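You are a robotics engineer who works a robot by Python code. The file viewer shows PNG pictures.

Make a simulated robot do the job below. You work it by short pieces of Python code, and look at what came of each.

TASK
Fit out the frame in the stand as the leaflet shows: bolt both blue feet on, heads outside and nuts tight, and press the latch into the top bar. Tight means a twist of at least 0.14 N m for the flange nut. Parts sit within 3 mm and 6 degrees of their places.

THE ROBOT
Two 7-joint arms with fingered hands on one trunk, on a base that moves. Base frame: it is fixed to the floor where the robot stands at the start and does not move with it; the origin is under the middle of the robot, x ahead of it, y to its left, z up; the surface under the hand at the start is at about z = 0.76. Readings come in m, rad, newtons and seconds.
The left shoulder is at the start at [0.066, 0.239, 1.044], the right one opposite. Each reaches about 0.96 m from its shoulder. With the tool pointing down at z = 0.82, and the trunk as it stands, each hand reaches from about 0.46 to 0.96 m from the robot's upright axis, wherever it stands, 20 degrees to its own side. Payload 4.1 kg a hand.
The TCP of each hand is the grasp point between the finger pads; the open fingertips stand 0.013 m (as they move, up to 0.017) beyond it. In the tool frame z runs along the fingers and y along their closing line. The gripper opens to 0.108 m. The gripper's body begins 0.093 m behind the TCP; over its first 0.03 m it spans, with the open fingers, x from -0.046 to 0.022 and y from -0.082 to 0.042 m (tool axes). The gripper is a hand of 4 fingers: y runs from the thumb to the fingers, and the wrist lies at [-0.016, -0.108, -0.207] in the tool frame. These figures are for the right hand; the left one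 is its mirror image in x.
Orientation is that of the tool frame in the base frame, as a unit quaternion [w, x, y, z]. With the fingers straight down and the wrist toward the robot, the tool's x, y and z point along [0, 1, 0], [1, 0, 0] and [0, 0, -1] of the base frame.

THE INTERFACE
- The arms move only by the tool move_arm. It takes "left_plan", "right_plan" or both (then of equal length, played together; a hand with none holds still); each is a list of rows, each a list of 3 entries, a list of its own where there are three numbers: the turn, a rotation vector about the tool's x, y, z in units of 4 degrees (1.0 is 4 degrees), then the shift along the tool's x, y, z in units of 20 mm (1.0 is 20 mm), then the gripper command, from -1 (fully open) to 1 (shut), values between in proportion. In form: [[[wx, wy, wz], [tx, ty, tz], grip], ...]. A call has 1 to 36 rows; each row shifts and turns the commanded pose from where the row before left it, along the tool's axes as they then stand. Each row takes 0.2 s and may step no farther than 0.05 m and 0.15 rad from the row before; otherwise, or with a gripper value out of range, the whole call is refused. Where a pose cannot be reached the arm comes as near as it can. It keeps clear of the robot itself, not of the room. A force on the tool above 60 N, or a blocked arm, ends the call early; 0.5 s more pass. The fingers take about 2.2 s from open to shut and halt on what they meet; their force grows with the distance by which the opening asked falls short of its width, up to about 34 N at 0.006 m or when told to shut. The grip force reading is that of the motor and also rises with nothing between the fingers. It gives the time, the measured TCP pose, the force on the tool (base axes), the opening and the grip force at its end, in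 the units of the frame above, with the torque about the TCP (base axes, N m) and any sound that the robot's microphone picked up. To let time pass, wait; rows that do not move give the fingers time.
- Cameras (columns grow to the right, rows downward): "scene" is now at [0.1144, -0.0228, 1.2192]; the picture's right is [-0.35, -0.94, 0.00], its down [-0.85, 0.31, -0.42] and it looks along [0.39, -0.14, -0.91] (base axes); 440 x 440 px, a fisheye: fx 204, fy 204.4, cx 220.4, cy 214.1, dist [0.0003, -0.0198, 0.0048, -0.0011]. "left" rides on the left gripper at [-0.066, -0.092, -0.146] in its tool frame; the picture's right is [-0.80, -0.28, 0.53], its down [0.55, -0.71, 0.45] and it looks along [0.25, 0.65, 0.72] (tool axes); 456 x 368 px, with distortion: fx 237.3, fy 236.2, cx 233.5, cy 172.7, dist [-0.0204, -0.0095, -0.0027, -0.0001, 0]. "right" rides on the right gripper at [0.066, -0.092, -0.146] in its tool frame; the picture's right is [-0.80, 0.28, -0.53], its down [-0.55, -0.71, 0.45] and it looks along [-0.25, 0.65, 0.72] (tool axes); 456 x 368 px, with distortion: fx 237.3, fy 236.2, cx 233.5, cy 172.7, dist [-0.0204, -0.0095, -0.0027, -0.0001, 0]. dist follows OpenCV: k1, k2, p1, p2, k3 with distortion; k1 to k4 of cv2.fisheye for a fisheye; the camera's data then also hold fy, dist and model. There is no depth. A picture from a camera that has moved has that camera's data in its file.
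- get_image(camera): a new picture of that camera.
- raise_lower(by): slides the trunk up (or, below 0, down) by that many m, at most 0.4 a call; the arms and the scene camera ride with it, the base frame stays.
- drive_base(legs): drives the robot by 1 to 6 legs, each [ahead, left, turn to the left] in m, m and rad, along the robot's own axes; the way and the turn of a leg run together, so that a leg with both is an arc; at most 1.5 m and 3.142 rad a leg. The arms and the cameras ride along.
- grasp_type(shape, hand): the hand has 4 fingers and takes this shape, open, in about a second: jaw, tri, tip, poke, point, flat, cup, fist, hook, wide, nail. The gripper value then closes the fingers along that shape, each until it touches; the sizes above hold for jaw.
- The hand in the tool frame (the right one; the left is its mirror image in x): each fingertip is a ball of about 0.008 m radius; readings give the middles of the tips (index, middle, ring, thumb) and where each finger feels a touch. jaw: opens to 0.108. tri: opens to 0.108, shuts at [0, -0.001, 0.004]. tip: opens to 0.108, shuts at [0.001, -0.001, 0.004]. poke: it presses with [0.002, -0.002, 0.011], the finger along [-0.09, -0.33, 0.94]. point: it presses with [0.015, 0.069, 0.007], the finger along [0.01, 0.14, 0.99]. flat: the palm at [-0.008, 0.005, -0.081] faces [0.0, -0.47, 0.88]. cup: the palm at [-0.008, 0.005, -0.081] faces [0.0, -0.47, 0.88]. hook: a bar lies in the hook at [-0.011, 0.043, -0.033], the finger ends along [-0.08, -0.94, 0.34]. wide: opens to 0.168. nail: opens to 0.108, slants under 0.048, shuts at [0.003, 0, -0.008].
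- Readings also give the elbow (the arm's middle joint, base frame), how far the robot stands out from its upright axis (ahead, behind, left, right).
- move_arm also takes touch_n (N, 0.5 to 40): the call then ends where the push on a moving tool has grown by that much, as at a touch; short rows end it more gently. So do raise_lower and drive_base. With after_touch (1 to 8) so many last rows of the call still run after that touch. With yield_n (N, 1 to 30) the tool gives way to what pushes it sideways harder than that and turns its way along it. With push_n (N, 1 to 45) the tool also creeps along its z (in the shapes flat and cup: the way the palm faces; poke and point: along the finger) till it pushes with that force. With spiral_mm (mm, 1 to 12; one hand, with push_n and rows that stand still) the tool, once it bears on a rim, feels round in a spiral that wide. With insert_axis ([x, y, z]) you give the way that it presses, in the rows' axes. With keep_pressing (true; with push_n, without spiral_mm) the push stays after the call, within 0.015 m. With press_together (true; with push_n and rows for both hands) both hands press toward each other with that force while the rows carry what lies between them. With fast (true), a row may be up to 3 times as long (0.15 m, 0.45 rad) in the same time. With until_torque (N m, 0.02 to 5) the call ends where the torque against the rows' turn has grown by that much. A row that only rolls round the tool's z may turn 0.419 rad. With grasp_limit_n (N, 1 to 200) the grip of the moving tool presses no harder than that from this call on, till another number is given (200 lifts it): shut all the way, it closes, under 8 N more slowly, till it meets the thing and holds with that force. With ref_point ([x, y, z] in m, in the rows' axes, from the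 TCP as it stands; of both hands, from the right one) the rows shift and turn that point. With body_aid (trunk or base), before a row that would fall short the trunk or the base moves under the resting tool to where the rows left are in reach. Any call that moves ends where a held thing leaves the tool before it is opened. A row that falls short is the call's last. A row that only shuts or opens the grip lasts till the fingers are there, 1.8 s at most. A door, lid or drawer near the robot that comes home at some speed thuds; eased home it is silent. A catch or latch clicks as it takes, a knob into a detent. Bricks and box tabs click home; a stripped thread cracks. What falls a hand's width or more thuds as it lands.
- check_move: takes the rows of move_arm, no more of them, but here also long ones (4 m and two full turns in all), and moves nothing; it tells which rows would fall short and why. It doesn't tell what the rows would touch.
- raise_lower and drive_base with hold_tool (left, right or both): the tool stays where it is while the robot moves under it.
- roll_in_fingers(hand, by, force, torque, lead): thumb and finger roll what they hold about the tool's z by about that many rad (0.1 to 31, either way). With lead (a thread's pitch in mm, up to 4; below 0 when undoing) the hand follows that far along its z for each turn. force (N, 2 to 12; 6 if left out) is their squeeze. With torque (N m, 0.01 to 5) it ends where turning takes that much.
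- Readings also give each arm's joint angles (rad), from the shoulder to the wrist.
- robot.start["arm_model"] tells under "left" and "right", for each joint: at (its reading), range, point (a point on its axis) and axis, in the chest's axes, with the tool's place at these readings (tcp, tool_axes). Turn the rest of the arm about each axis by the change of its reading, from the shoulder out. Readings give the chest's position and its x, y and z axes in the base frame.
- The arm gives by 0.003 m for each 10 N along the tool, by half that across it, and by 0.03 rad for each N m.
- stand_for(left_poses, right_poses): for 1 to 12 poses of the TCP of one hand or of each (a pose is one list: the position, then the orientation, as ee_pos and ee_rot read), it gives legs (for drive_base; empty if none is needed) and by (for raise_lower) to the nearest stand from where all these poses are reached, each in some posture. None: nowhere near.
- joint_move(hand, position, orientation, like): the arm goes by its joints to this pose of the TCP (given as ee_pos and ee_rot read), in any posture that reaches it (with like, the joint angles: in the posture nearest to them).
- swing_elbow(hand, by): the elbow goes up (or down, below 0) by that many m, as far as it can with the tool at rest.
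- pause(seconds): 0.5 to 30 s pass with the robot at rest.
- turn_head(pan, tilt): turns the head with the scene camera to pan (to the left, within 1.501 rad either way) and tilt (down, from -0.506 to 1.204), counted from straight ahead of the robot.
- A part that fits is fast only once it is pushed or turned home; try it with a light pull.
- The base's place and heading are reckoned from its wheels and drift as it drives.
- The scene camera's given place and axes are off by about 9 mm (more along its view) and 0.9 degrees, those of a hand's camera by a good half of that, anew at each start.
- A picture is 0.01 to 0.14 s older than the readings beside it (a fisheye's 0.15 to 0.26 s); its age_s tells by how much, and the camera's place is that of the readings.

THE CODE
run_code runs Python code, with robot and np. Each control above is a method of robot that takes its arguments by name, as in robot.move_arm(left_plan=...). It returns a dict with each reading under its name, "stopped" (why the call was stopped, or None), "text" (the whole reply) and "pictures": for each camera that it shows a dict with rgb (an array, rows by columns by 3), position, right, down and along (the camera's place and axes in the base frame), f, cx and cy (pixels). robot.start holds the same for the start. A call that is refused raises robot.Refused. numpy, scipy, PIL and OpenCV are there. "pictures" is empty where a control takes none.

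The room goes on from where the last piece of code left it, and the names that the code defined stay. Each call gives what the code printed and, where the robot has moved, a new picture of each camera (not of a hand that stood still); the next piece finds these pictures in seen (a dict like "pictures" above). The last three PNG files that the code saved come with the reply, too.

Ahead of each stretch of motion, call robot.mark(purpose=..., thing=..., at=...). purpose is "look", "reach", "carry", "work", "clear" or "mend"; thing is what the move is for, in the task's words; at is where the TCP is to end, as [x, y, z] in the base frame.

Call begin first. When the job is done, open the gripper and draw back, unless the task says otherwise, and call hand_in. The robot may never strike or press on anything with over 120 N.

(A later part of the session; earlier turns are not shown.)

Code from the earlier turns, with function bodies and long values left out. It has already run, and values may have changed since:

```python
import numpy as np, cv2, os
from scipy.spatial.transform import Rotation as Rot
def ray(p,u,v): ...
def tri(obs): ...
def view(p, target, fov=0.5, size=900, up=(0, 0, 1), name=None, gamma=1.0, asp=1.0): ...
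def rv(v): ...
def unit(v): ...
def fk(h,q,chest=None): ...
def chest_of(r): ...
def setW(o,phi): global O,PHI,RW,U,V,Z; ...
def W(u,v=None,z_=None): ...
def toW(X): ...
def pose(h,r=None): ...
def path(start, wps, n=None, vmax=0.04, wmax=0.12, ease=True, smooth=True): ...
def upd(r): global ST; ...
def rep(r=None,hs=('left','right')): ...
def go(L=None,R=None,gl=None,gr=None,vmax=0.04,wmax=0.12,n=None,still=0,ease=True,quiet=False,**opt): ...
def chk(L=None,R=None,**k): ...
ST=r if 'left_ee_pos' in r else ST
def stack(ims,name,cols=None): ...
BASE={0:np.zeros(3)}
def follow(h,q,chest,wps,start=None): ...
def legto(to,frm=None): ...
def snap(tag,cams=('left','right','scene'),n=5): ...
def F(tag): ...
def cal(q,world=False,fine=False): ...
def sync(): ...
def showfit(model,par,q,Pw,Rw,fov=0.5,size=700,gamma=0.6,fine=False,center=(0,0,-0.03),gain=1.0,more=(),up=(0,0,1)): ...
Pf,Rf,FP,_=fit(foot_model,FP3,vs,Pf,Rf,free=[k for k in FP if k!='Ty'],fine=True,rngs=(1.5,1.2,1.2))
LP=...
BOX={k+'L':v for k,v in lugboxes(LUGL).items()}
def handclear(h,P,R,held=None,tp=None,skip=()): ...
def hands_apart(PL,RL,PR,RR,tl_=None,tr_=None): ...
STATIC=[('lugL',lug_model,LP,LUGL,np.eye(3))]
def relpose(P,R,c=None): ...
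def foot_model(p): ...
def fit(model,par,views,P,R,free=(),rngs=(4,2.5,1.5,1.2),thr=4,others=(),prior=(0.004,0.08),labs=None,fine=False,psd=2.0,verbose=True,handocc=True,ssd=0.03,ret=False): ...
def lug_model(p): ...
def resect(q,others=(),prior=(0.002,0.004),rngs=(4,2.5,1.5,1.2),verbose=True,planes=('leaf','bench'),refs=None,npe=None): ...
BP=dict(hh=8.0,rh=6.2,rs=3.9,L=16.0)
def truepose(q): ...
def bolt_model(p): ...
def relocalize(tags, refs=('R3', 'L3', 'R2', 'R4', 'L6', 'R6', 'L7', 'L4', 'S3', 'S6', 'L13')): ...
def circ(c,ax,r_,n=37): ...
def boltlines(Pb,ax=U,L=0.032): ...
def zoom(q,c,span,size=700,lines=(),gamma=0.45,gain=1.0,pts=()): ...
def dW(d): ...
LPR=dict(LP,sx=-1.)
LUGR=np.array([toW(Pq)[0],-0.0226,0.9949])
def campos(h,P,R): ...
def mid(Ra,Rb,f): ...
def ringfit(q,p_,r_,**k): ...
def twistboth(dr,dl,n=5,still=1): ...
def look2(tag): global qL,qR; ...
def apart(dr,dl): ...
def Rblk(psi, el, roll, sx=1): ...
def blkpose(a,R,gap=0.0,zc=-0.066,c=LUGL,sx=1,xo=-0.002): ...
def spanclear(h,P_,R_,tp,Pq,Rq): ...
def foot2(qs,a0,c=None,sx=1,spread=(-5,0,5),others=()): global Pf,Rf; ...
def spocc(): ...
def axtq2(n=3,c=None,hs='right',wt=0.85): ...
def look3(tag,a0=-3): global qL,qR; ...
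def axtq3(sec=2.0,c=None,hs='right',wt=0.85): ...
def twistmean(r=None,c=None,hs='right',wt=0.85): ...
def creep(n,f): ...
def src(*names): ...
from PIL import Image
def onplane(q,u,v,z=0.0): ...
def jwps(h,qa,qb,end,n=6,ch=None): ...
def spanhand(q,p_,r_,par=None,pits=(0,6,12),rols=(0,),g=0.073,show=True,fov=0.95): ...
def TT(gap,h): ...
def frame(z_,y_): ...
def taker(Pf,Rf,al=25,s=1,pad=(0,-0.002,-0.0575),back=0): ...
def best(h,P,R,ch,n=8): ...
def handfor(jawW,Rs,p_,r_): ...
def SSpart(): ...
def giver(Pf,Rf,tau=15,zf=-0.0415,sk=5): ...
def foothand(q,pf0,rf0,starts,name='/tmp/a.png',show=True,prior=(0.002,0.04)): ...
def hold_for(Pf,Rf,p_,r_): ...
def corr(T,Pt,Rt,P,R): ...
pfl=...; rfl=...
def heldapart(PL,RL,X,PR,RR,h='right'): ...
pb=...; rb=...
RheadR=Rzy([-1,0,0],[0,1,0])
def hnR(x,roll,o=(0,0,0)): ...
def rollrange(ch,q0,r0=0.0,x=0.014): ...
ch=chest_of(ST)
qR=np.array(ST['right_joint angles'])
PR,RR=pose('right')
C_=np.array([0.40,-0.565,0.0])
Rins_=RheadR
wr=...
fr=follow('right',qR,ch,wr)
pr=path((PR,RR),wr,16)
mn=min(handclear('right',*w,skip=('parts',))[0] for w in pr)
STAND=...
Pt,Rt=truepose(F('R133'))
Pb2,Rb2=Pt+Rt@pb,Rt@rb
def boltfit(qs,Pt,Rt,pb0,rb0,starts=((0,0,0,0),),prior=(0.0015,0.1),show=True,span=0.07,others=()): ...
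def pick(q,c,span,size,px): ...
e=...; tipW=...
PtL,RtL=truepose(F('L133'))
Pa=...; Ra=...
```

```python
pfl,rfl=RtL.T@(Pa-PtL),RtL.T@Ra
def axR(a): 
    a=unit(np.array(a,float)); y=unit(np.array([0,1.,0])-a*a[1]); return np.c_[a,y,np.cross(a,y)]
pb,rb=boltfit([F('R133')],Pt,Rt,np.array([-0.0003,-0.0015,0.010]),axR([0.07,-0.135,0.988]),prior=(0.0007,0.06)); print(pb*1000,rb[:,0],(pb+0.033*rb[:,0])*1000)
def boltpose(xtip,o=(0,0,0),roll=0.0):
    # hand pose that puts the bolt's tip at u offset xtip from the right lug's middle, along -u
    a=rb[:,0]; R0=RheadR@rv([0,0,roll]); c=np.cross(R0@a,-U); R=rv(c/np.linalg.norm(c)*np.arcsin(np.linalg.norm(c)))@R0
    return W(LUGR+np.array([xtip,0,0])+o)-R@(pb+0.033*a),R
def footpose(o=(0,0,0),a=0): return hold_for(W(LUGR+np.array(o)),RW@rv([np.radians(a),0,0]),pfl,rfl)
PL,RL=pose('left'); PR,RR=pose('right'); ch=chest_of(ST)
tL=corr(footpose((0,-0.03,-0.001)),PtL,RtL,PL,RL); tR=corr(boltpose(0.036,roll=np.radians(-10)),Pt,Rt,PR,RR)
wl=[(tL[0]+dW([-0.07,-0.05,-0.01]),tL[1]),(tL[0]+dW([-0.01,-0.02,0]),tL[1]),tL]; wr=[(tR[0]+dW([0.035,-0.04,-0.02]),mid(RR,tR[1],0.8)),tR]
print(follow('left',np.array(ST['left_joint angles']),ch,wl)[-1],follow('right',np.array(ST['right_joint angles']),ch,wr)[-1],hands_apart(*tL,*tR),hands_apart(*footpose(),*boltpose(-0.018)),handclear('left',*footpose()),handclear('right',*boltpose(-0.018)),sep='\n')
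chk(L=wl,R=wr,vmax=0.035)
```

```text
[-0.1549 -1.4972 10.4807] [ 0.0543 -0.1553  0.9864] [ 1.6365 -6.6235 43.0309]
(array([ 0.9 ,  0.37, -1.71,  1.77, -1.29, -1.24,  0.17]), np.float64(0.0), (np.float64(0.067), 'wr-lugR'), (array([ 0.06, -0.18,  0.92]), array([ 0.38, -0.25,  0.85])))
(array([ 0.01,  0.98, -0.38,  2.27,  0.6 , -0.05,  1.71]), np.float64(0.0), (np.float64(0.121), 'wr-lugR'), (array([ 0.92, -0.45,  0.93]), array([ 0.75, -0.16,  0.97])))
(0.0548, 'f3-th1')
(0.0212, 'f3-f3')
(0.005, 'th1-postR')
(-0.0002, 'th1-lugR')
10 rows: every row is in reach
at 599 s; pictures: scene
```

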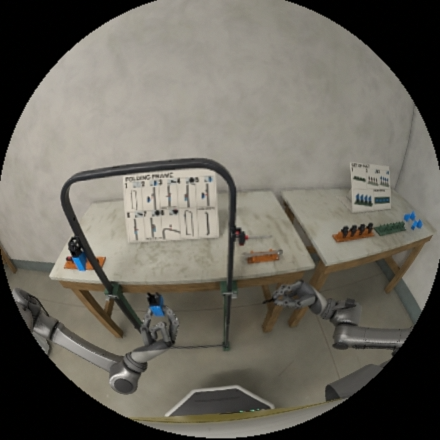

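```python
for ro in (-50,-35,15,30,45):
    tR=corr(boltpose(0.036,roll=np.radians(ro)),Pt,Rt,PR,RR); e_=boltpose(-0.018,roll=np.radians(ro))
    wr=[(tR[0]+dW([0.035,-0.04,-0.02]),mid(RR,tR[1],0.8)),tR,e_]; fr=follow('right',np.array(ST['right_joint angles']),ch,wr)
    print(ro,'y',(RW.T@tR[1][:,1]).round(2),'cam',((toW(campos('right',*tR))-LUGR)*1000).round(),fr[1][0],fr[2][0],hands_apart(*footpose(),*e_),handclear('right',*e_,skip=('lugR',)))
```

```text
-50 y [0.15 0.63 0.76] cam [ 209. -131.  -41.] [ 0.11  0.87 -0.52  1.95  0.38  0.65  1.35] [ 0.14  0.76 -0.56  1.98  0.35  0.53  1.29] (0.0133, 'f2-th0') (0.0135, 'f1-tubeR')
-35 y [0.15 0.81 0.57] cam [ 209. -138.   -6.] [ 0.05  0.91 -0.47  2.08  0.47  0.39  1.46] [ 0.09  0.78 -0.51  2.12  0.44  0.25  1.39] (0.0199, 'f2-th0') (0.013, 'f1-tubeR')
15 y [ 0.15  0.96 -0.25] cam [209. -95. 100.] [ 0.09  1.15 -0.38  2.37  0.75 -0.35  2.06] [ 0.16  0.96 -0.44  2.4   0.61 -0.54  2.1 ] (0.019, 'f3-f3') (0.014, 'f1-tubeR')
30 y [ 0.15  0.86 -0.49] cam [209. -66. 121.] [ 0.22  1.33 -0.48  2.39  0.93 -0.42  2.24] [ 0.3   1.14 -0.52  2.43  0.77 -0.62  2.33] (0.017, 'f3-f3') (0.014, 'th1-tubeR')
45 y [ 0.15  0.7  -0.7 ] cam [209. -33. 134.] [ 0.5   1.5  -0.7   2.39  1.27 -0.44  2.29] [ 0.53  1.32 -0.71  2.42  1.02 -0.6   2.49] (0.0151, 'f3-f3') (0.013, 'th1-tubeR')
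at 599 s; pictures: none, as the robot has not moved
```

```python
RO=np.radians(-35)
tR=corr(boltpose(0.036,roll=RO),Pt,Rt,PR,RR); wr=[(tR[0]+dW([0.035,-0.04,-0.02]),mid(RR,tR[1],0.8)),tR]
robot.mark(purpose='carry',thing='second blue foot',at=footpose()[0].tolist())
r=go(L=wl,R=wr,vmax=0.035,still=1); print(r['right_fingertips'])
snap('134',n=5)
q=F('R134'); im=Image.fromarray(np.clip(q['rgb'],0,255).astype('uint8')); im.resize((im.width*3,im.height*3),Image.LANCZOS).save('/tmp/a.png')
```

```text
t 602.0 stopped: None
  left W [ 0.4845 -0.058   0.935 ] z [-0.01   0.88   0.475] y [ 0.999  0.029 -0.034] F [0.4 0.  0. ] T [0.01 0.02 0.01] gap 0.0226 gf 24.6 q [0.892, 0.382, -1.702, 1.784, -1.295, -1.241, 0.161]
  right W [ 0.5663 -0.0266  0.9979] z [-0.987  0.158  0.043] y [0.154 0.808 0.568] F [-0.6 -0.8 -0.1] T [ 0.01 -0.    0.  ] gap 0.0002 gf 5.2 q [0.045, 0.915, -0.468, 2.1, 0.476, 0.379, 1.452]
  * left_touch [[-0.0092, 0.0161, 0.0042], [0.0105, 0.0154, 0.0045], None, [0.0003, -0.0119, 0.0021]]
  * right_touch [[0.0055, 0.0043, 0.0063], [-0.0055, 0.0066, 0.0098], None, None]
  * left joints allow a turn about the tool's z of [2.269, -2.269]
  * right joints allow a turn about the tool's z of [3.491, -5.934]
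[[0.0084, 0.0014, 0.0036], [-0.0103, 0.0046, 0.0045], [-0.0274, -0.0066, -0.067], [0.0017, -0.006, 0.0004]]
at 602 s; pictures: scene, right, left, a.png
```

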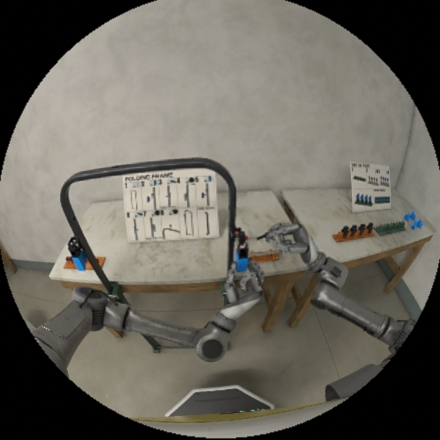

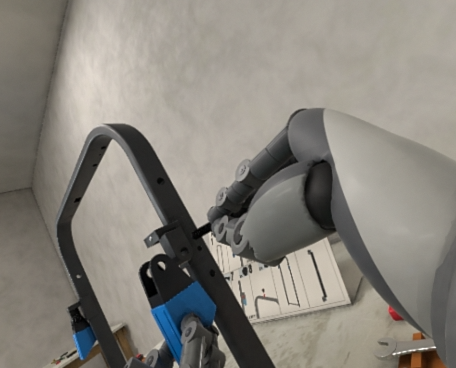

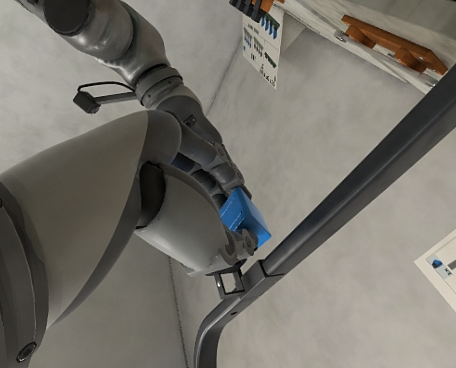

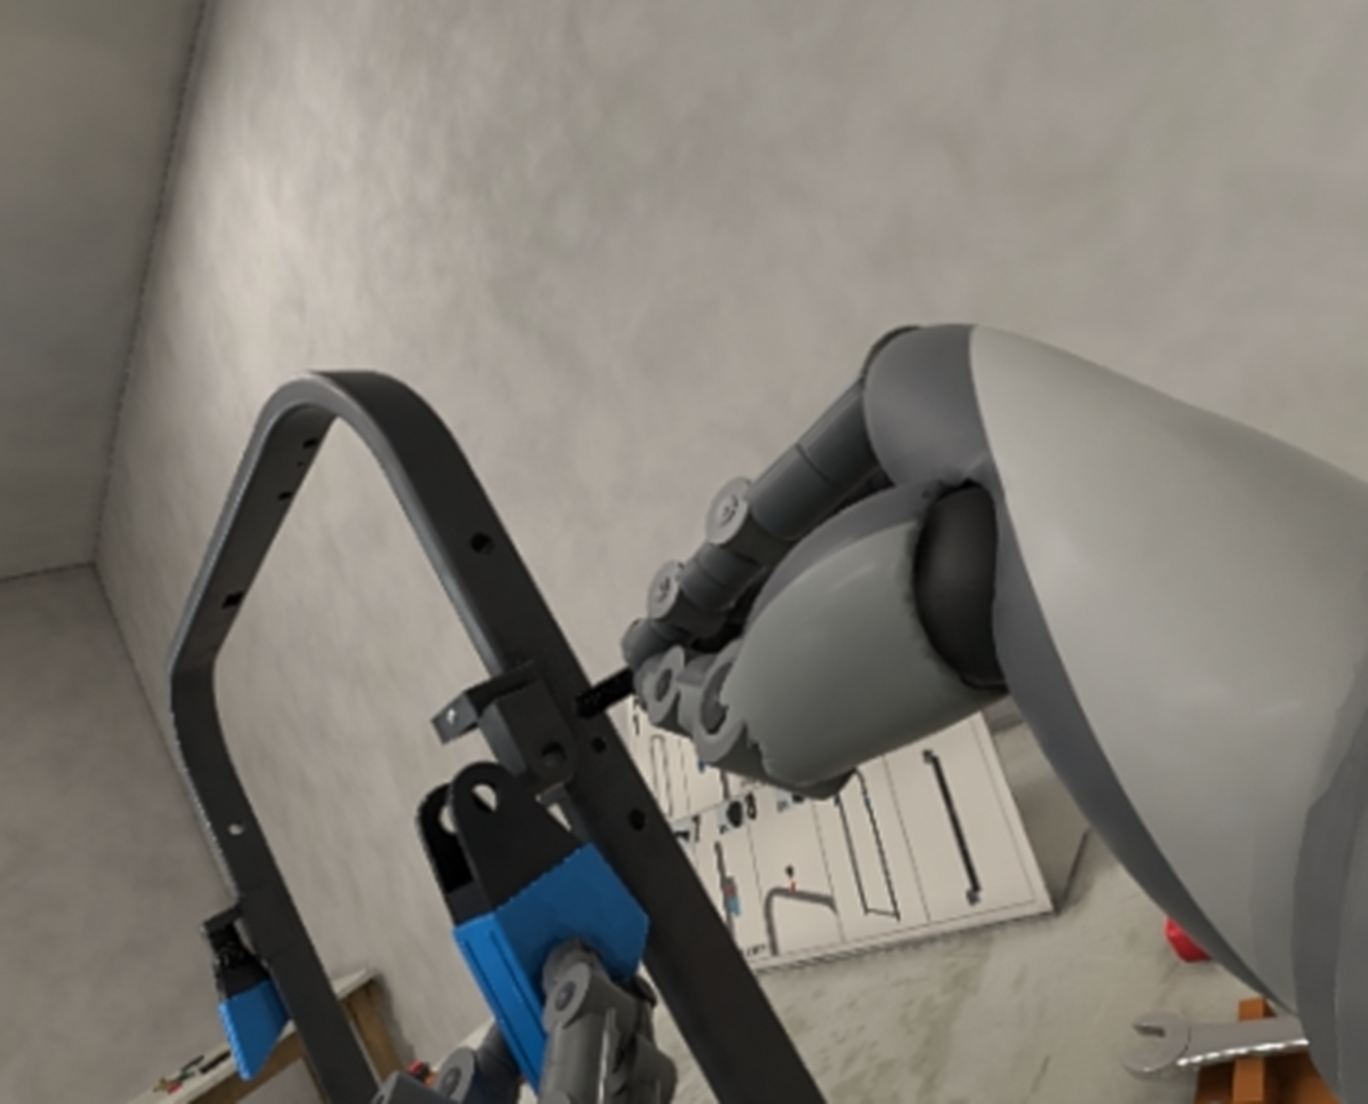

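```python
snap('135',('right','scene','left'),8); print(ST['t'])
resect(F('R135')); resect(F('L135'))
Pt,Rt=truepose(F('R135')); tp=np.array(ST['right_fingertips'])@Rt.T+Pt
c=Pt+Rt@[0,0,0.022]
stack([zoom(F('R135'),c,0.07,size=740,gain=1.2),zoom(F('S135'),c,0.1,size=740,gain=1.1,pts=[(x,0.007) for x in tp[[0,1,3]]])],'/tmp/a.png')
```

```text
602.0
R135 pts 27 edges 141 rms 0.17 0.28 TCP err W mm [1.4 2.8 0.2] rot mrad [2.6 0.3 2.9]
L135 pts 0 edges 0 rms None None TCP err W mm [-0.3  1.2 -0.9] rot mrad [-1.  -2.4 -0.6]
at 602 s; pictures: a.png
```

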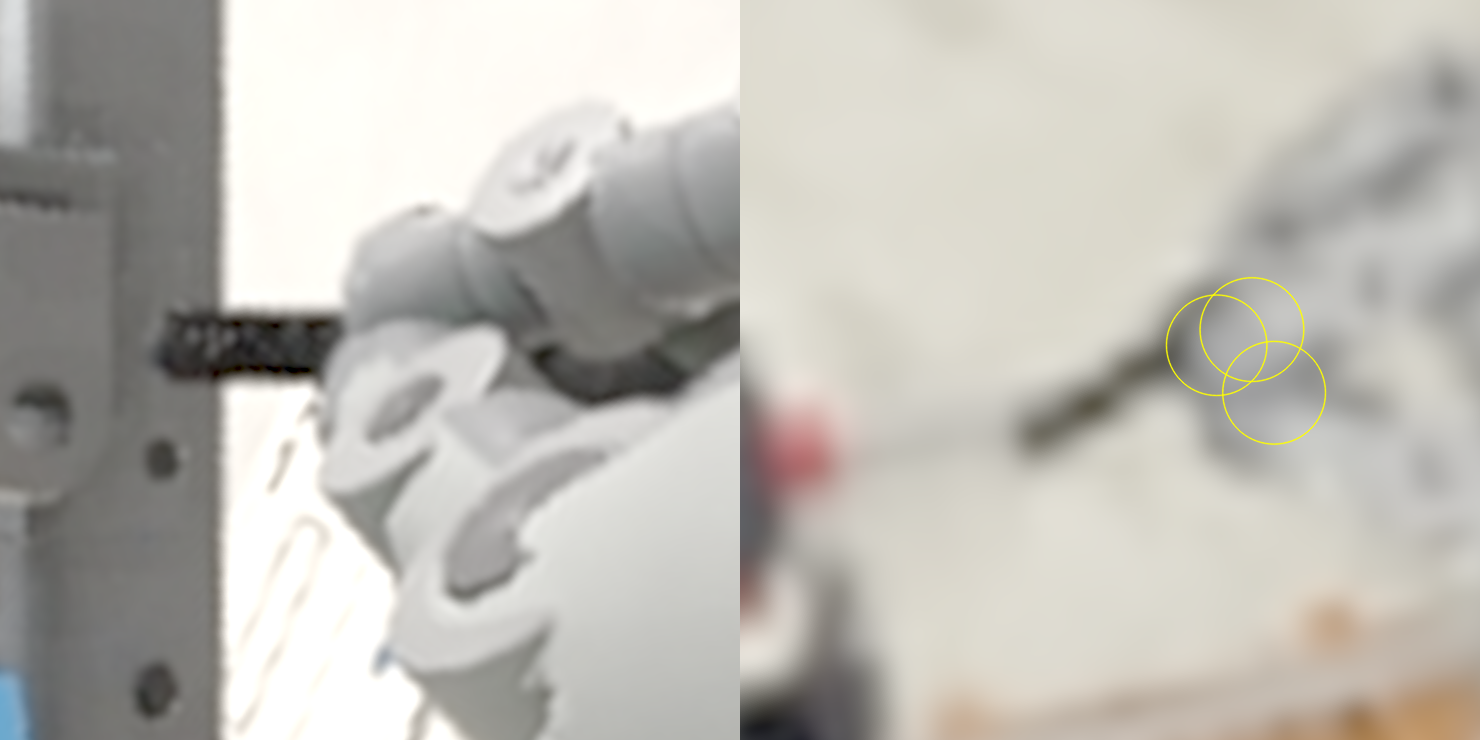

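```python
LRpart=[(lug_model,LPR,W(LUGR),RW)]
PtL,RtL=truepose(F('L135')); 
Pa,Ra,_,ob=fit(foot_model,FP,[(F('R135'),None)],PtL+RtL@pfl,RtL@rfl,fine=True,prior=(0.0015,0.02),ssd=0.005); relpose(Pa,Ra,LUGR)
try: resect(F('S135'))
except Exception as e: print('ERR',e)
q=F('S135'); print(q.get('e'))
stack([showfit(foot_model,FP,F('R135'),Pa,Ra,fov=0.12/0.25,size=740,fine=True,center=(0,0.015,-0.01),more=LRpart,gain=1.4),showfit(foot_model,FP,F('S135'),Pa,Ra,fov=0.16/0.56,size=740,fine=True,center=(0.02,0.015,-0.01),more=LRpart)],'/tmp/a.png')
```

```text
n [109] rms px 0.23 moved mm [ 1.1  0.6 -1.6] deg [-1.1 -0.1  1.2] sd [0.91 0.27 0.06] [0.18 0.25 0.25] scale [0.002] {}
rel to lug mm [ -0.68 -30.78  -1.17] rot deg [-1.19 -0.13  1.18]
S135 pts 133 edges 190 rms 0.15 0.26 
[ 0.0006  0.0001 -0.0014  0.0005 -0.0002  0.0012]
at 602 s; pictures: a.png
```

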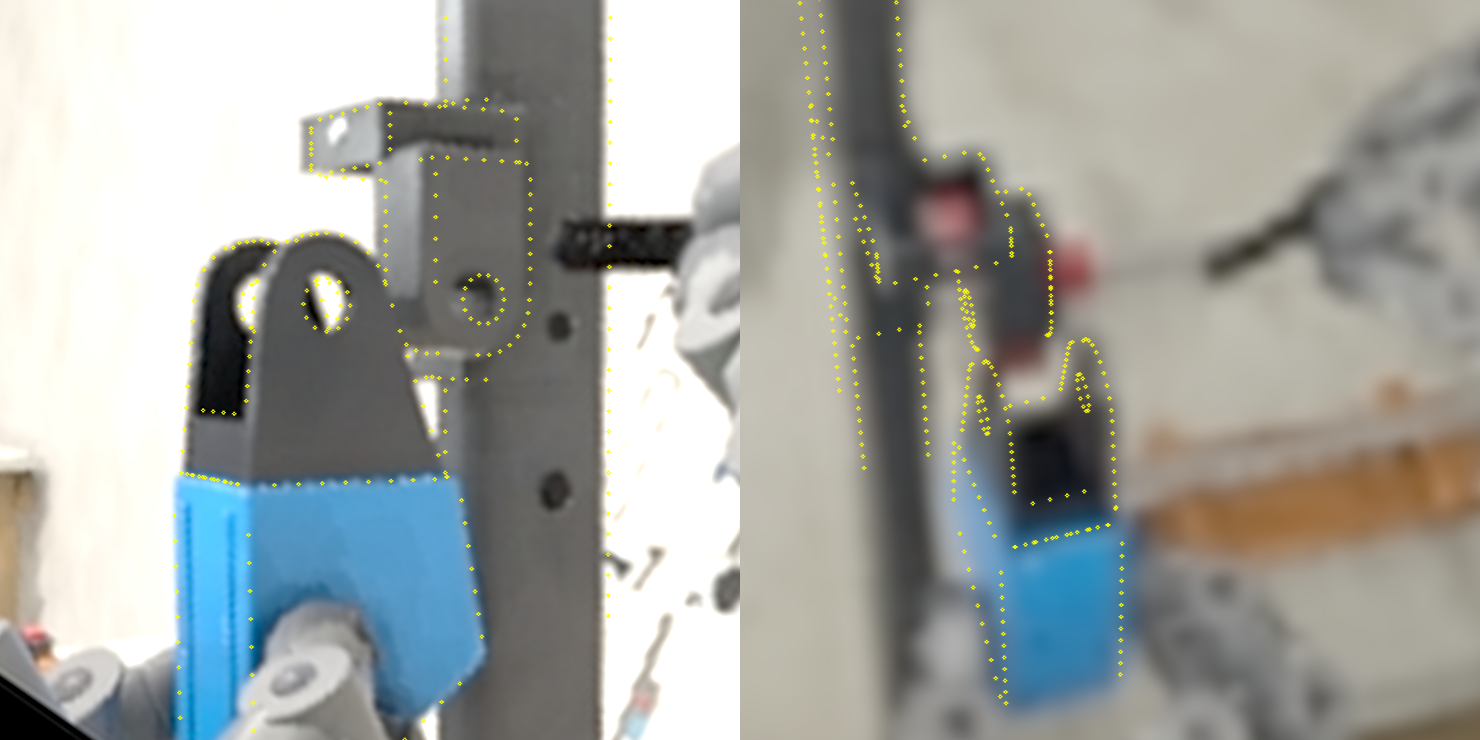

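```python
for t in('L120','L122','L123'): pass
vs=[(F(t),None) for t in('R135','R133','S135')]
Pl,Rl,pp,ob=fit(lug_model,LPR,vs,W(LUGR),RW,fine=True,prior=(0.002,0.004),ssd=0.003,others=[(foot_model(FP)[3],Pa,Ra)],rngs=(3,2,1.5,1.2)); print(toW(Pl),LUGR,Rot.from_matrix(RW.T@Rl).as_rotvec(degrees=True))
print({k:(round(LPR[k],1),round(LP[k],1)) for k in LP if abs(LPR[k]-LP[k])>0.05})
stack([showfit(lug_model,LPR,F(t),Pl,Rl,fov=0.08/np.linalg.norm(F(t)['position']-Pl),size=740,fine=True,center=(0,0.01,0.005),gain=1.5) for t in('R135','R133')],'/tmp/a.png')
c=Pt+Rt@[0,0,0.022]
stack([zoom(F('R135'),c,0.07,size=740,gain=1.2),zoom(F('S135'),c,0.1,size=740,gain=1.1)],'/tmp/b.png')
```

```text
n [128, 101, 171] rms px 0.29 moved mm [ 0.5 -2.4  0.5] deg [ 0.3  0.1 -0.3] sd [0.11 0.08 0.07] [0.11 0.11 0.11] scale [ 0.005 -0.003  0.   ] {}
[ 0.4874 -0.025   0.9954] [ 0.4869 -0.0226  0.9949] [ 0.2983  0.0796 -0.3376]
{'sx': (-1.0, 1.0)}
at 602 s; pictures: a.png, b.png
```

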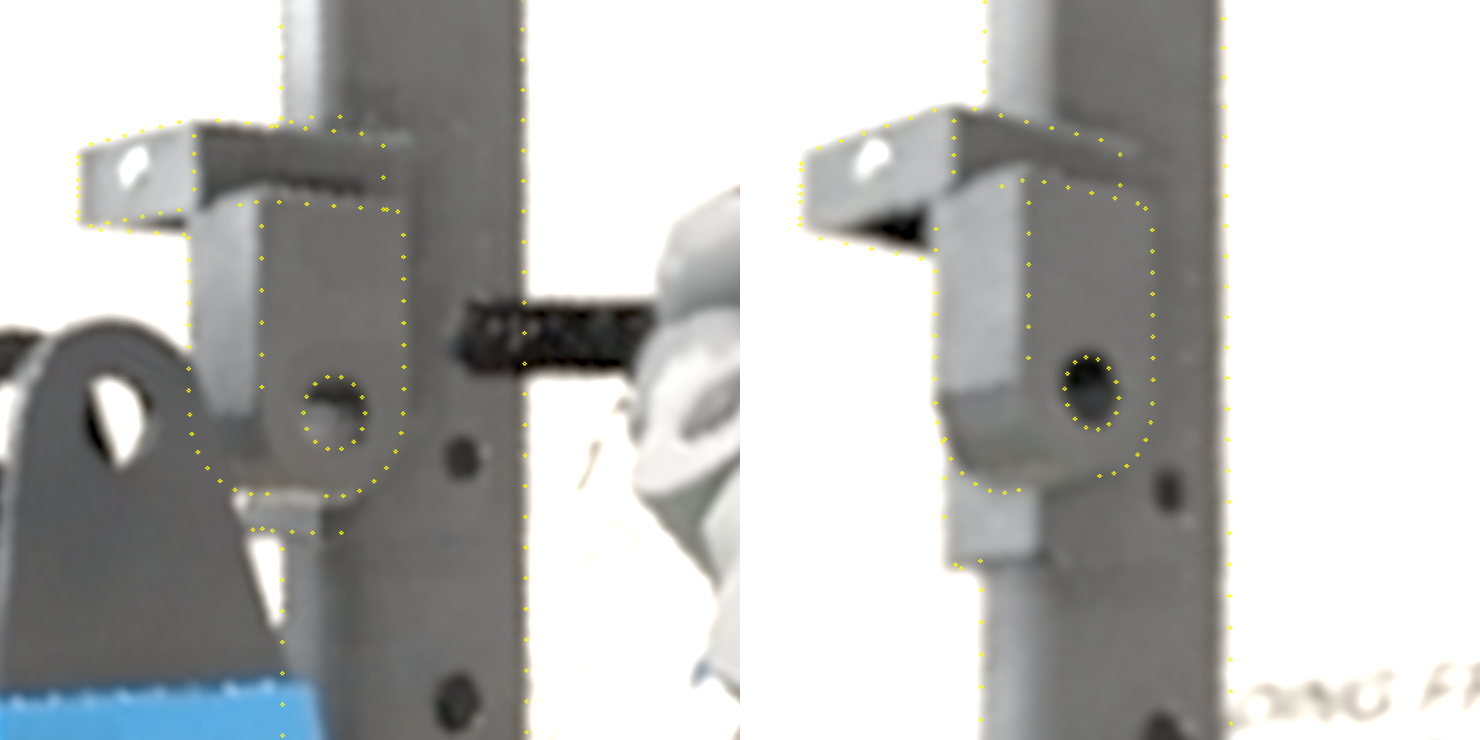

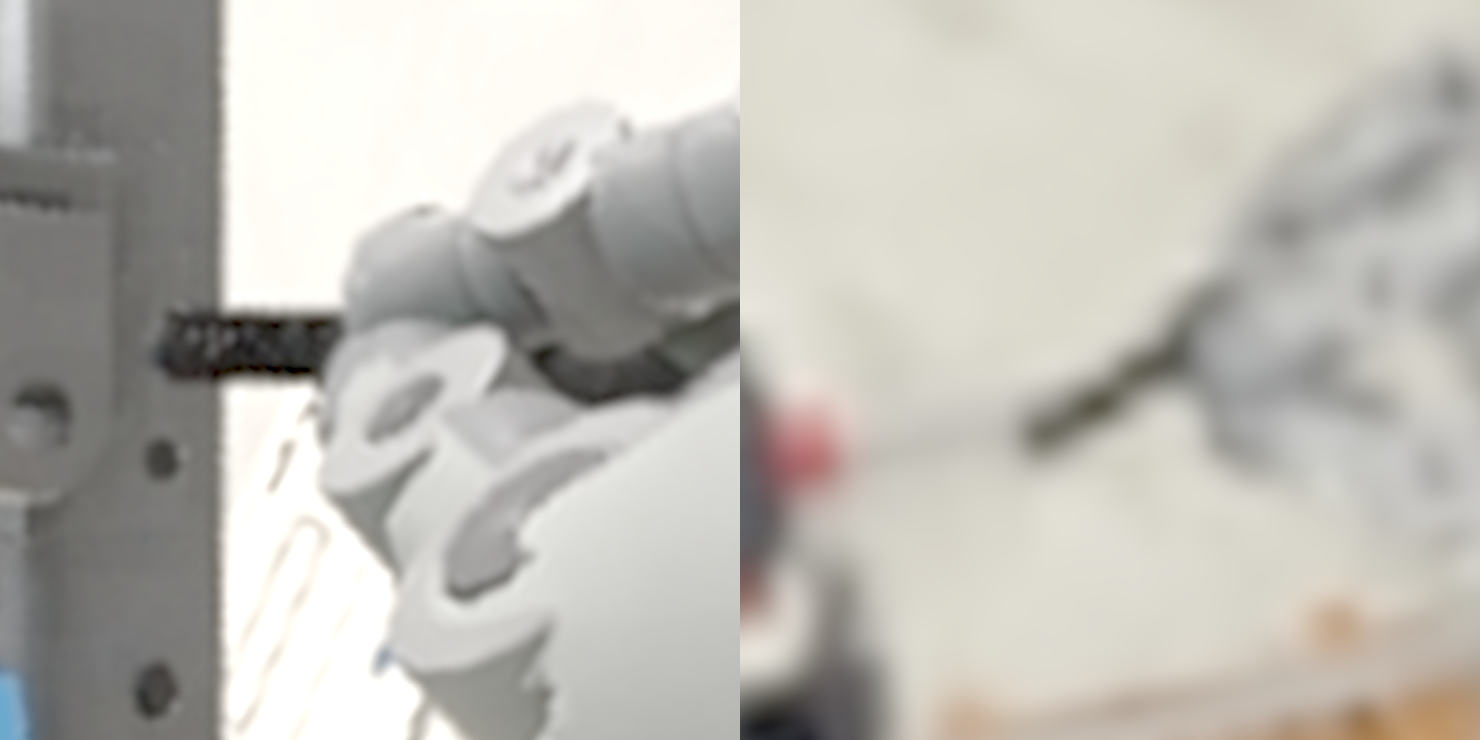

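```python
LUGR_old=LUGR.copy(); LUGR=np.array([0.4874,-0.025,0.9954]); print([s[0] for s in STATIC])
STATIC.append(('lugR',lug_model,LPR,LUGR.copy(),np.eye(3))); LRpart=[(lug_model,LPR,W(LUGR),RW)]
for k in('lugR','tubeR','sleeveR','postR'): BOX[k]=tuple(b+(LUGR-LUGR_old) for b in BOX[k])
fs_=(foot_model(FP)[3],Pa,Ra)
for t in('R135','S135','L135'): resect(F(t),others=[fs_])
Pt,Rt=truepose(F('R135')); PtL,RtL=truepose(F('L135'))
Pa,Ra,_,ob=fit(foot_model,FP,[(F('R135'),None),(F('S135'),None),(F('L135'),None)],Pa,Ra,fine=True,prior=(0.0015,0.02),ssd=0.005,others=[(lug_model(LPR)[3],W(LUGR),RW)]); relpose(Pa,Ra,LUGR); relpose(PtL+RtL@pfl,RtL@rfl,LUGR)
c=Pt+Rt@[0,0,0.022]
tipW,e=tri([pick(F('R135'),c,0.07,740,(178,346)),pick(F('S135'),c,0.1,740,(1030-740,438))]); print('tip',((toW(tipW)-LUGR)*1000).round(1),(Rt.T@(tipW-Pt)*1000).round(1),e)
def planeof(vw,a,b): return unit(np.cross(ray(vw,*a),ray(vw,*b)))
v1=pick(F('R135'),c,0.07,740,(0,0))[0]; v2=pick(F('S135'),c,0.1,740,(0,0))[0]
ax=unit(np.cross(planeof(v1,(180,346),(330,348)),planeof(v2,(1040-740,432),(1170-740,358)))); ax*=np.sign(ax@-U); print('axis W',RW.T@ax,'tool',Rt.T@ax)
Pb2,Rb2,_,ob=fit(bolt_model,BP,[(F('R135'),None),(F('S135'),None)],tipW-0.033*ax,axR(ax),fine=True,prior=(0.0015,0.06),ssd=0.005,labs=['shank','tip','tiprim'],rngs=(2,1.5,1.2))
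pb,rb=Rt.T@(Pb2-Pt),Rt.T@Rb2; print('head underside',pb*1000,'axis',rb[:,0],'tip W',((toW(Pb2+0.033*Rb2[:,0])-LUGR)*1000).round(1),RW.T@Rb2[:,0])
stack([zoom(F('R135'),c,0.07,size=740,gain=1.2,lines=boltlines(Pb2,Rb2[:,0],0.033)),zoom(F('S135'),c,0.1,size=740,gain=1.1,lines=boltlines(Pb2,Rb2[:,0],0.033))],'/tmp/b.png')
```

```text
['lugL', 'tray']
R135 pts 27 edges 270 rms 0.18 0.27 TCP err W mm [1.  2.8 0.5] rot mrad [ 2.1 -0.3  2.6]
S135 pts 133 edges 362 rms 0.14 0.28 
L135 pts 0 edges 84 rms None 0.21 TCP err W mm [-0.  -0.3 -2.3] rot mrad [-1.9 -4.6 -0.4]
n [109, 103, 34] rms px 0.25 moved mm [ 0.3 -0.2  0.3] deg [-0.1  0.2  0.1] sd [0.12 0.07 0.04] [0.1  0.11 0.19] scale [ 0.001 -0.007 -0.002] {}
rel to lug mm [ -0.94 -28.61  -1.35] rot deg [-1.3   0.1   1.23]
rel to lug mm [ -2.13 -30.39  -1.48] rot deg [-0.14 -0.11  0.03]
tip [42.4 -6.9  6.4] [  9.4 -10.3  35.9] [array([-1.2,  1.2]), array([ 0.3, -1.3])]
axis W [-0.9295 -0.3672  0.0349] tool [ 0.2877 -0.4177  0.8618]
n [31, 60] rms px 0.2 moved mm [-0.7  0.5  0.3] deg [ 8.3 -0.6 -2.5] sd [0.29 0.42 0.46] [2.38 1.   1.18] scale [-0.002 -0.003] {}
head underside [-0.1667  3.9561  8.2062] axis [ 0.3039 -0.4527  0.8383] tip W [42.3 -7.8  6.4] [-0.9125 -0.4083  0.0272]
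at 602 s; pictures: b.png
```

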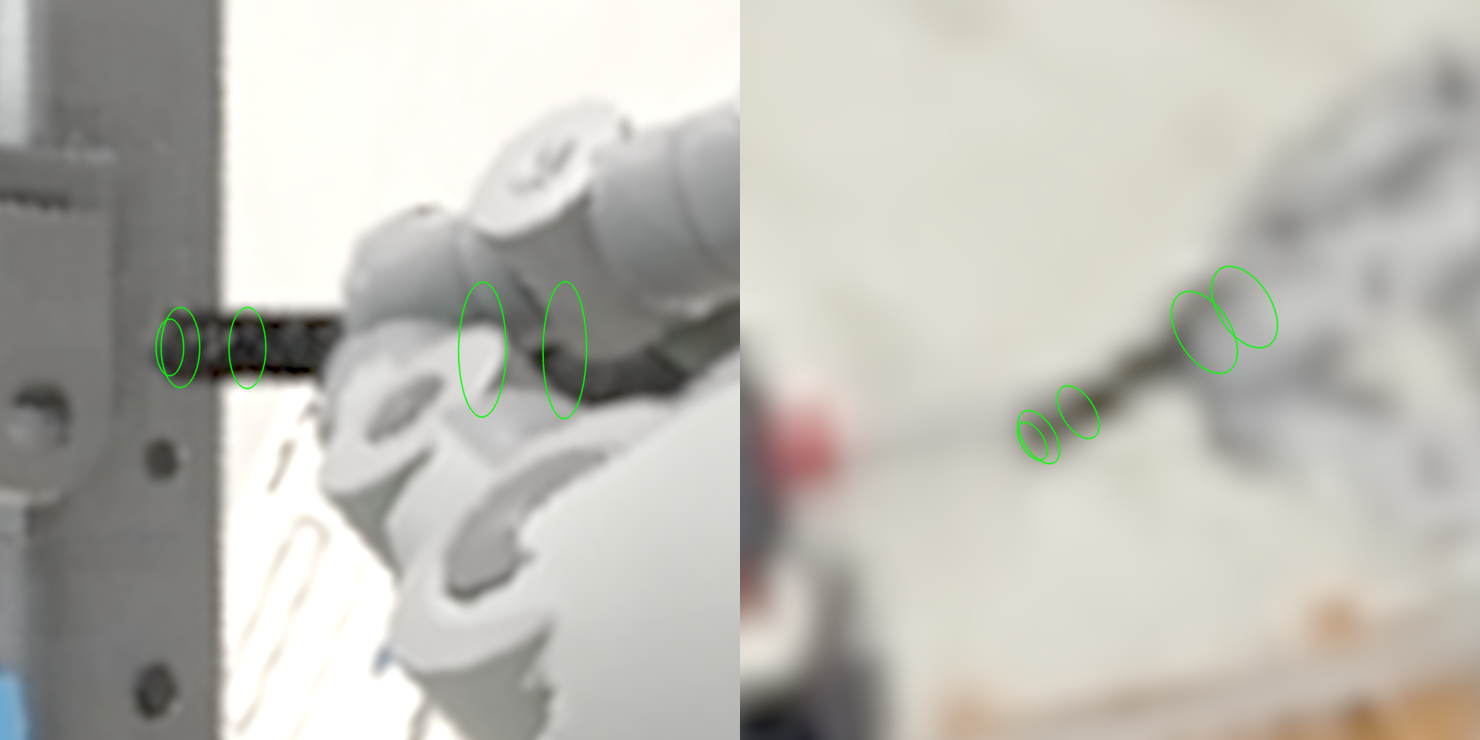

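```python
PL,RL=pose('left'); PR,RR=pose('right'); ch=chest_of(ST)
def align_to(R,a,target):
    c=np.cross(R@a,target); s=np.linalg.norm(c); return rv(c/s*np.arcsin(s))@R
def boltpose2(xtip,Rt,o=(0,0,0)):
    R=align_to(Rt,rb[:,0],-U); return W(LUGR+np.array([xtip,0,0])+o)-R@(pb+0.033*rb[:,0]),R
pfl,rfl=RtL.T@(Pa-PtL),RtL.T@Ra
eL=footpose((0,0,0),-1.0); tL=corr(eL,PtL,RtL,PL,RL); eR=boltpose2(0.0195,Rt); tR=corr(eR,Pt,Rt,PR,RR)
print((RW.T@eR[1]).T.round(2),((toW(campos('right',*eR))-LUGR)*1000).round())
print(follow('right',np.array(ST['right_joint angles']),ch,[tR,boltpose2(-0.012,Rt)]))
for x in(0.0195,0.005,-0.005,-0.012,-0.018):
    e_=boltpose2(x,Rt); tp=(toW(np.array(ST['right_fingertips'])@e_[1].T+e_[0])-LUGR)*1000
    print(x,hands_apart(*eL,*e_),heldapart(*eL,foot_model(FP)[0]@rfl.T+pfl,*e_),handclear('right',*e_),tp[[0,1,3]].round().tolist())
```

```text
[[-0.3  -0.49  0.82]
 [ 0.45  0.68  0.58]
 [-0.84  0.54  0.02]] [ 122. -184.   -7.]
[(array([-0.16,  0.34, -0.26,  2.31,  0.25, -0.11,  1.13]), np.float64(0.0), (np.float64(0.095), 'wr-lugR'), (array([ 0.74, -0.52,  0.79]), array([ 0.67, -0.21,  0.91]))), (array([-0.14,  0.27, -0.31,  2.31,  0.21, -0.14,  1.1 ]), np.float64(0.0), (np.float64(0.069), 'wr-lugR'), (array([ 0.71, -0.51,  0.78]), array([ 0.64, -0.21,  0.91])))]
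0.0195 (0.0296, 'f2-th0') 0.0285 (0.0328, 'th1-lugR') [[53.0, -8.0, 5.0], [59.0, 3.0, -8.0], [54.0, -12.0, -4.0]]
0.005 (0.0226, 'f2-th0') 0.014 (0.0183, 'th1-lugR') [[38.0, -8.0, 5.0], [44.0, 3.0, -8.0], [39.0, -12.0, -4.0]]
-0.005 (0.0197, 'f2-th0') 0.004 (0.0084, 'th1-lugR') [[28.0, -8.0, 5.0], [34.0, 3.0, -8.0], [29.0, -12.0, -4.0]]
-0.012 (0.0187, 'f2-th0') -0.003 (0.0014, 'th1-lugR') [[21.0, -8.0, 5.0], [27.0, 3.0, -8.0], [22.0, -12.0, -4.0]]
-0.018 (0.0186, 'f2-th0') -0.0088 (-0.0044, 'th1-lugR') [[15.0, -8.0, 5.0], [21.0, 3.0, -8.0], [16.0, -12.0, -4.0]]
at 602 s; pictures: none, as the robot has not moved
```

```python
def boltpose2(xtip,Rt,o=(0,0,0),roll=0):
    R=rv(-U*np.radians(roll))@align_to(Rt,rb[:,0],-U); return W(LUGR+np.array([xtip,0,0])+o)-R@(pb+0.033*rb[:,0]),R
for ro in(-45,-30,-15,15,30):
    eR=boltpose2(0.0195,Rt,roll=ro); e2=boltpose2(-0.008,Rt,roll=ro); fr=follow('right',np.array(ST['right_joint angles']),ch,[eR,e2])
    print(ro,((toW(campos('right',*eR))-LUGR)*1000).round(),fr[0][0],fr[1][0],fr[0][1],hands_apart(*eL,*e2),handclear('right',*e2))
```

```text
-45 [ 122. -125. -135.] [ 0.08  0.44 -0.43  1.75  0.22  1.    0.88] [ 0.09  0.4  -0.46  1.76  0.2   0.97  0.85] 0.0 (-0.0087, 'f3-th0') (0.0054, 'th1-lugR')
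-30 [ 122. -156.  -98.] [-0.03  0.43 -0.38  1.95  0.26  0.66  0.95] [-0.02  0.38 -0.41  1.96  0.23  0.63  0.91] 0.0 (-0.0044, 'f2-th0') (0.0053, 'th1-lugR')
-15 [ 122. -176.  -55.] [-0.11  0.39 -0.32  2.14  0.27  0.29  1.02] [-0.1   0.34 -0.35  2.15  0.24  0.26  0.99] 0.0 (0.0061, 'f2-th0') (0.0053, 'th1-lugR')
15 [ 122. -180.   41.] [-0.12  0.36 -0.24  2.43  0.2  -0.49  1.33] [-0.1   0.28 -0.29  2.43  0.13 -0.53  1.31] 0.0 (0.0232, 'f3-f3') (0.0055, 'th1-lugR')
30 [ 122. -163.   86.] [-0.01  0.64 -0.35  2.5   0.04 -0.77  1.84] [ 0.03  0.57 -0.42  2.5  -0.03 -0.84  1.83] 0.0 (0.0228, 'f3-f3') (0.0055, 'th1-lugR')
at 602 s; pictures: none, as the robot has not moved
```

```python
eR=boltpose2(0.0195,Rt,roll=-12); tR=corr(eR,Pt,Rt,PR,RR)
m1=corr(footpose((0,-0.021,0),-1.0),PtL,RtL,PL,RL)
robot.mark(purpose='carry',thing='second blue foot',at=tL[0].tolist())
r=go(L=[m1,tL],R=[tR],n=8,touch_n=3); print(r['right_fingertips'])
def look3c(tag,n=6):
    global Pt,Rt,PtL,RtL,Pa,Ra,pb,rb,Pb2,Rb2
    snap(tag,n=n); P0_,R0_=pose('left'); Pa,Ra=P0_+ePL+R0_@pfl,eRL@R0_@rfl; fs_=(foot_model(FP)[3],Pa,Ra)
    for c_ in'RSL': resect(F(c_+tag),others=[fs_])
    Pt,Rt=truepose(F('R'+tag)); PtL,RtL=truepose(F('L'+tag)); ls=(lug_model(LPR)[3],W(LUGR),RW)
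    Pa,Ra,_,ob=fit(foot_model,FP,[(F(c_+tag),None) for c_ in'RSL'],Pa,Ra,fine=True,prior=(0.0015,0.02),ssd=0.005,others=[ls],rngs=(3,2,1.5,1.2)); relpose(Pa,Ra,LUGR)
    Pb2,Rb2=Pt+Rt@pb,Rt@rb
    print('bolt tip as carried',((toW(Pb2+0.033*Rb2[:,0])-LUGR)*1000).round(1),(RW.T@Rb2[:,0]).round(3))
    c=W(LUGR+[0.018,0,0]); ln=boltlines(Pb2,Rb2[:,0],0.033)+[circ(Pa+Ra[:,0]*0.0122,Ra[:,0],0.004)]
    stack([zoom(F('R'+tag),c,0.07,size=700,gain=1.3,lines=l_) if k==0 else zoom(F('S'+tag),c,0.1,size=700,gain=1.1,lines=l_) for l_ in(ln,()) for k in(0,1)],'/tmp/a.png',2)
ePL,eRL=PtL-PL,RtL@RL.T
look3c('136')
```

```text
t 604.1 stopped: None
  left W [ 0.4869 -0.0275  0.9358] z [0.01  0.878 0.478] y [ 0.999  0.006 -0.033] F [-0.  -0.6  0. ] T [0. 0. 0.] gap 0.0226 gf 24.7 q [0.935, 0.398, -1.689, 1.723, -1.292, -1.194, 0.253]
  right W [ 0.5431 -0.0301  0.9887] z [-0.834  0.535  0.135] y [0.46  0.539 0.705] F [-0.2  0.5  0.1] T [-0.01 -0.02  0.02] gap 0.0002 gf 5.4 q [-0.134, 0.377, -0.305, 2.173, 0.267, 0.227, 1.038]
  * left_touch [[-0.0091, 0.0158, 0.005], [0.0098, 0.0154, 0.0036], None, [0.0004, -0.0117, 0.0018]]
  * right_touch [[0.006, 0.0029, 0.0055], [-0.0062, 0.0073, 0.0101], None, None]
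  * left joints allow a turn about the tool's z of [1.92, -2.443]
  * right joints allow a turn about the tool's z of [1.047, -6.283]
[[0.0084, 0.0014, 0.0036], [-0.0103, 0.0046, 0.0045], [-0.0274, -0.0066, -0.067], [0.0017, -0.006, 0.0004]]
R136 pts 18 edges 76 rms 0.08 0.25 TCP err W mm [ 3.4 -2.2  1.3] rot mrad [ 4.  -5.6  0.3]
S136 pts 141 edges 320 rms 0.14 0.28 
L136 pts 0 edges 62 rms None 0.2 TCP err W mm [-1.  -0.6 -3.7] rot mrad [-0.8  0.7  4.6]
n [85, 81, 30] rms px 0.26 moved mm [-1.6  0.4 -0.1] deg [ 0.4 -0.6  0.2] sd [0.13 0.14 0.06] [0.18 0.14 0.25] scale [ 0.004 -0.001  0.005] {}
rel to lug mm [ 0.17  1.9  -0.65] rot deg [-0.68 -0.49  0.12]
bolt tip as carried [21.1 -0.5 -1.6] [-1.     0.007 -0.   ]
at 604 s; pictures: scene, right, left, a.png
```

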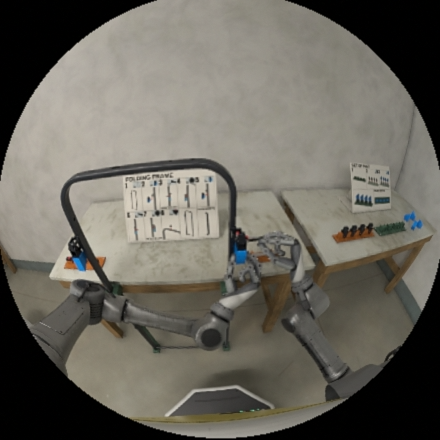

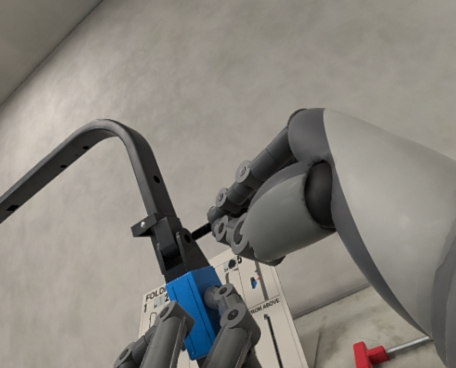

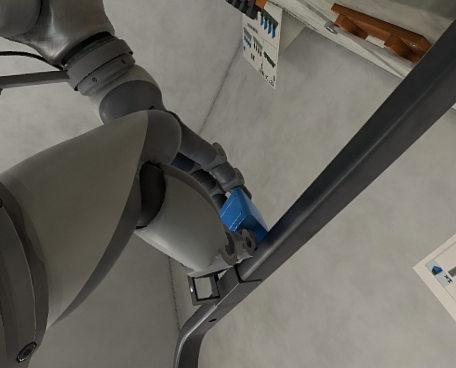

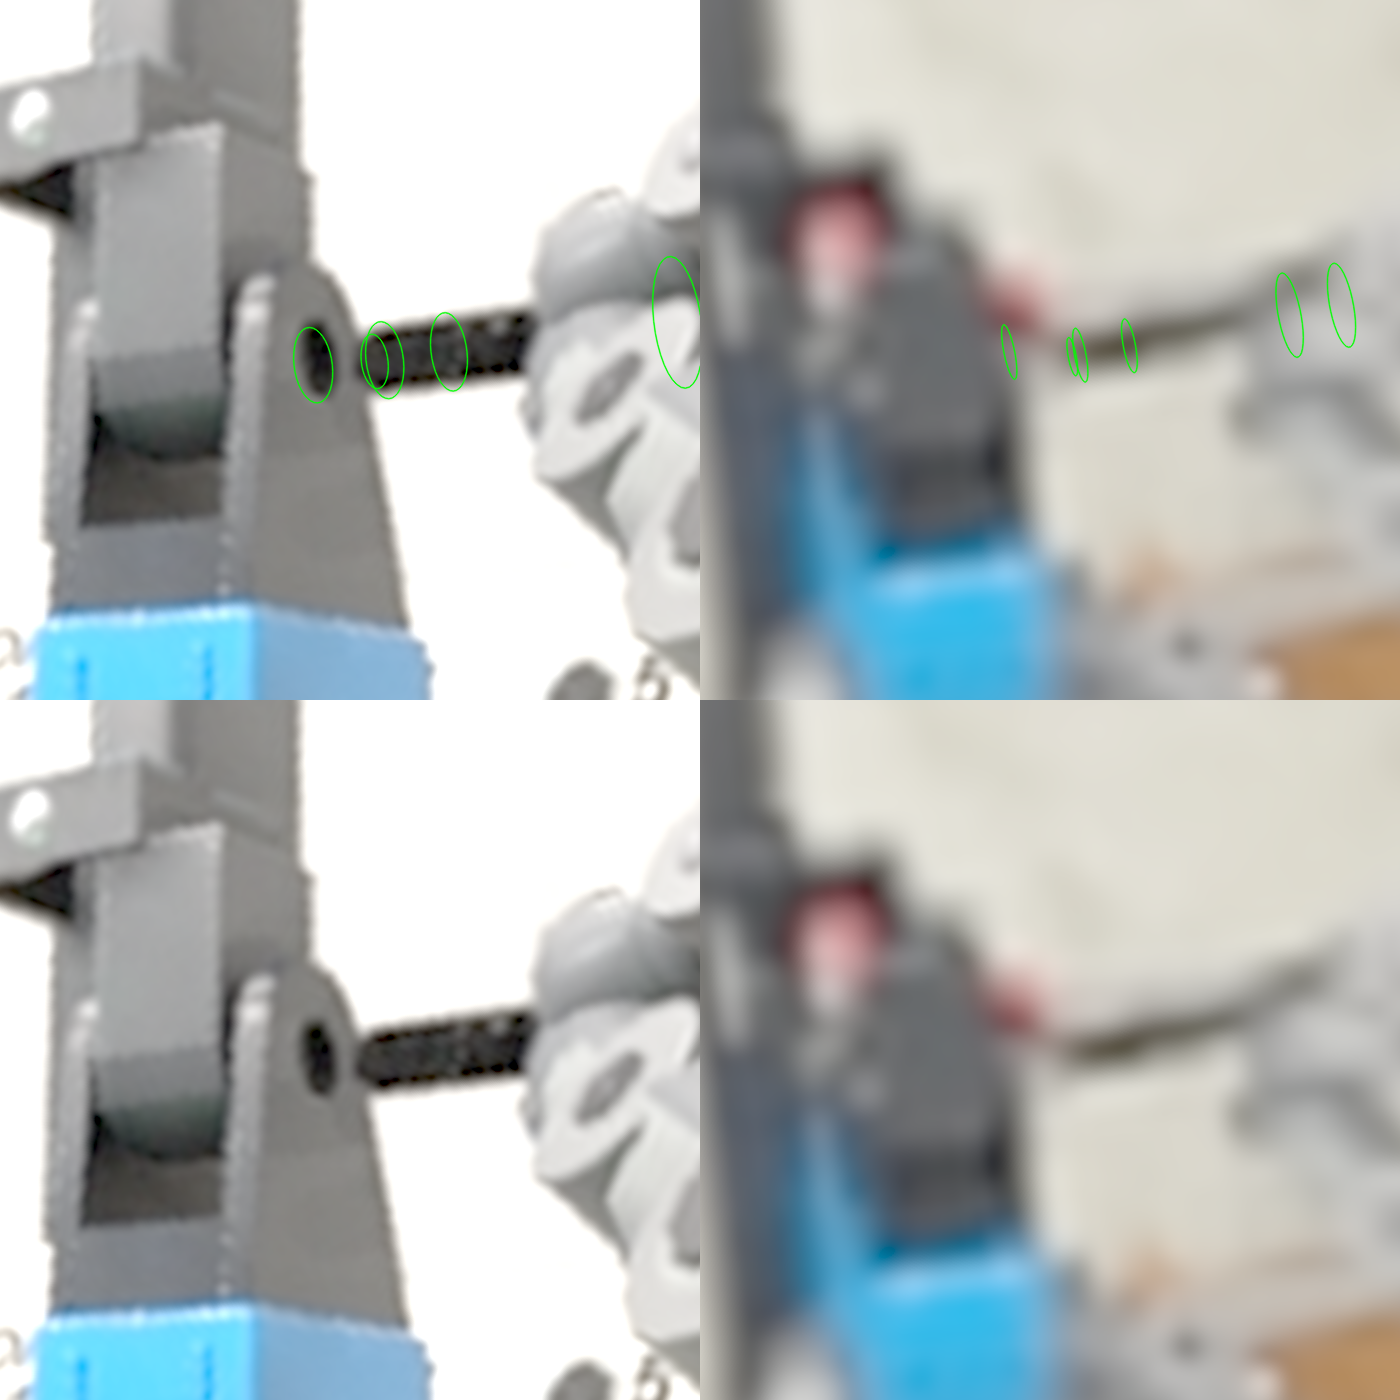

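```python
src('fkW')
def fkd(h,ta,tb,ref):
    a,b=F(ta)['st'],F(tb)['st']; pa,Ta,_,_=fk(h,np.array(a[h+'_joint angles']),chest_of(a)); pb_,Tb,_,_=fk(h,np.array(b[h+'_joint angles']),chest_of(b))
    Pa_,Ra_=pose(h,a); Pb_,Rb_=pose(h,b)
    return (RW.T@(pb_+Tb@ref-pa-Ta@ref)*1000).round(2),(RW.T@(Pb_+Rb_@ref-Pa_-Ra_@ref)*1000).round(2)
print('foot hole delta fk/reading',fkd('left','L135','L136',pfl),' from [-0.94 -28.61 -1.35]')
print('bolt tip delta',fkd('right','R135','R136',pb+0.033*rb[:,0]),' from [42.3 -7.8 6.4]')
stack([showfit(foot_model,FP,F(t),Pa,Ra,fov=0.09/np.linalg.norm(F(t)['position']-Pa),size=740,fine=True,center=(0,0.0,-0.012),more=LRpart,gain=1.4) for t in('R136','L136')],'/tmp/a.png')
```

```text
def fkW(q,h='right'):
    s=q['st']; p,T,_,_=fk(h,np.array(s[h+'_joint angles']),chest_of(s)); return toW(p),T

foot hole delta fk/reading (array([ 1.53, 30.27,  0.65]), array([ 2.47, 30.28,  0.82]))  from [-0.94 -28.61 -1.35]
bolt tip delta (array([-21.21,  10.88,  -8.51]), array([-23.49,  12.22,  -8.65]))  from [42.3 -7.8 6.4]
at 604 s; pictures: a.png
```

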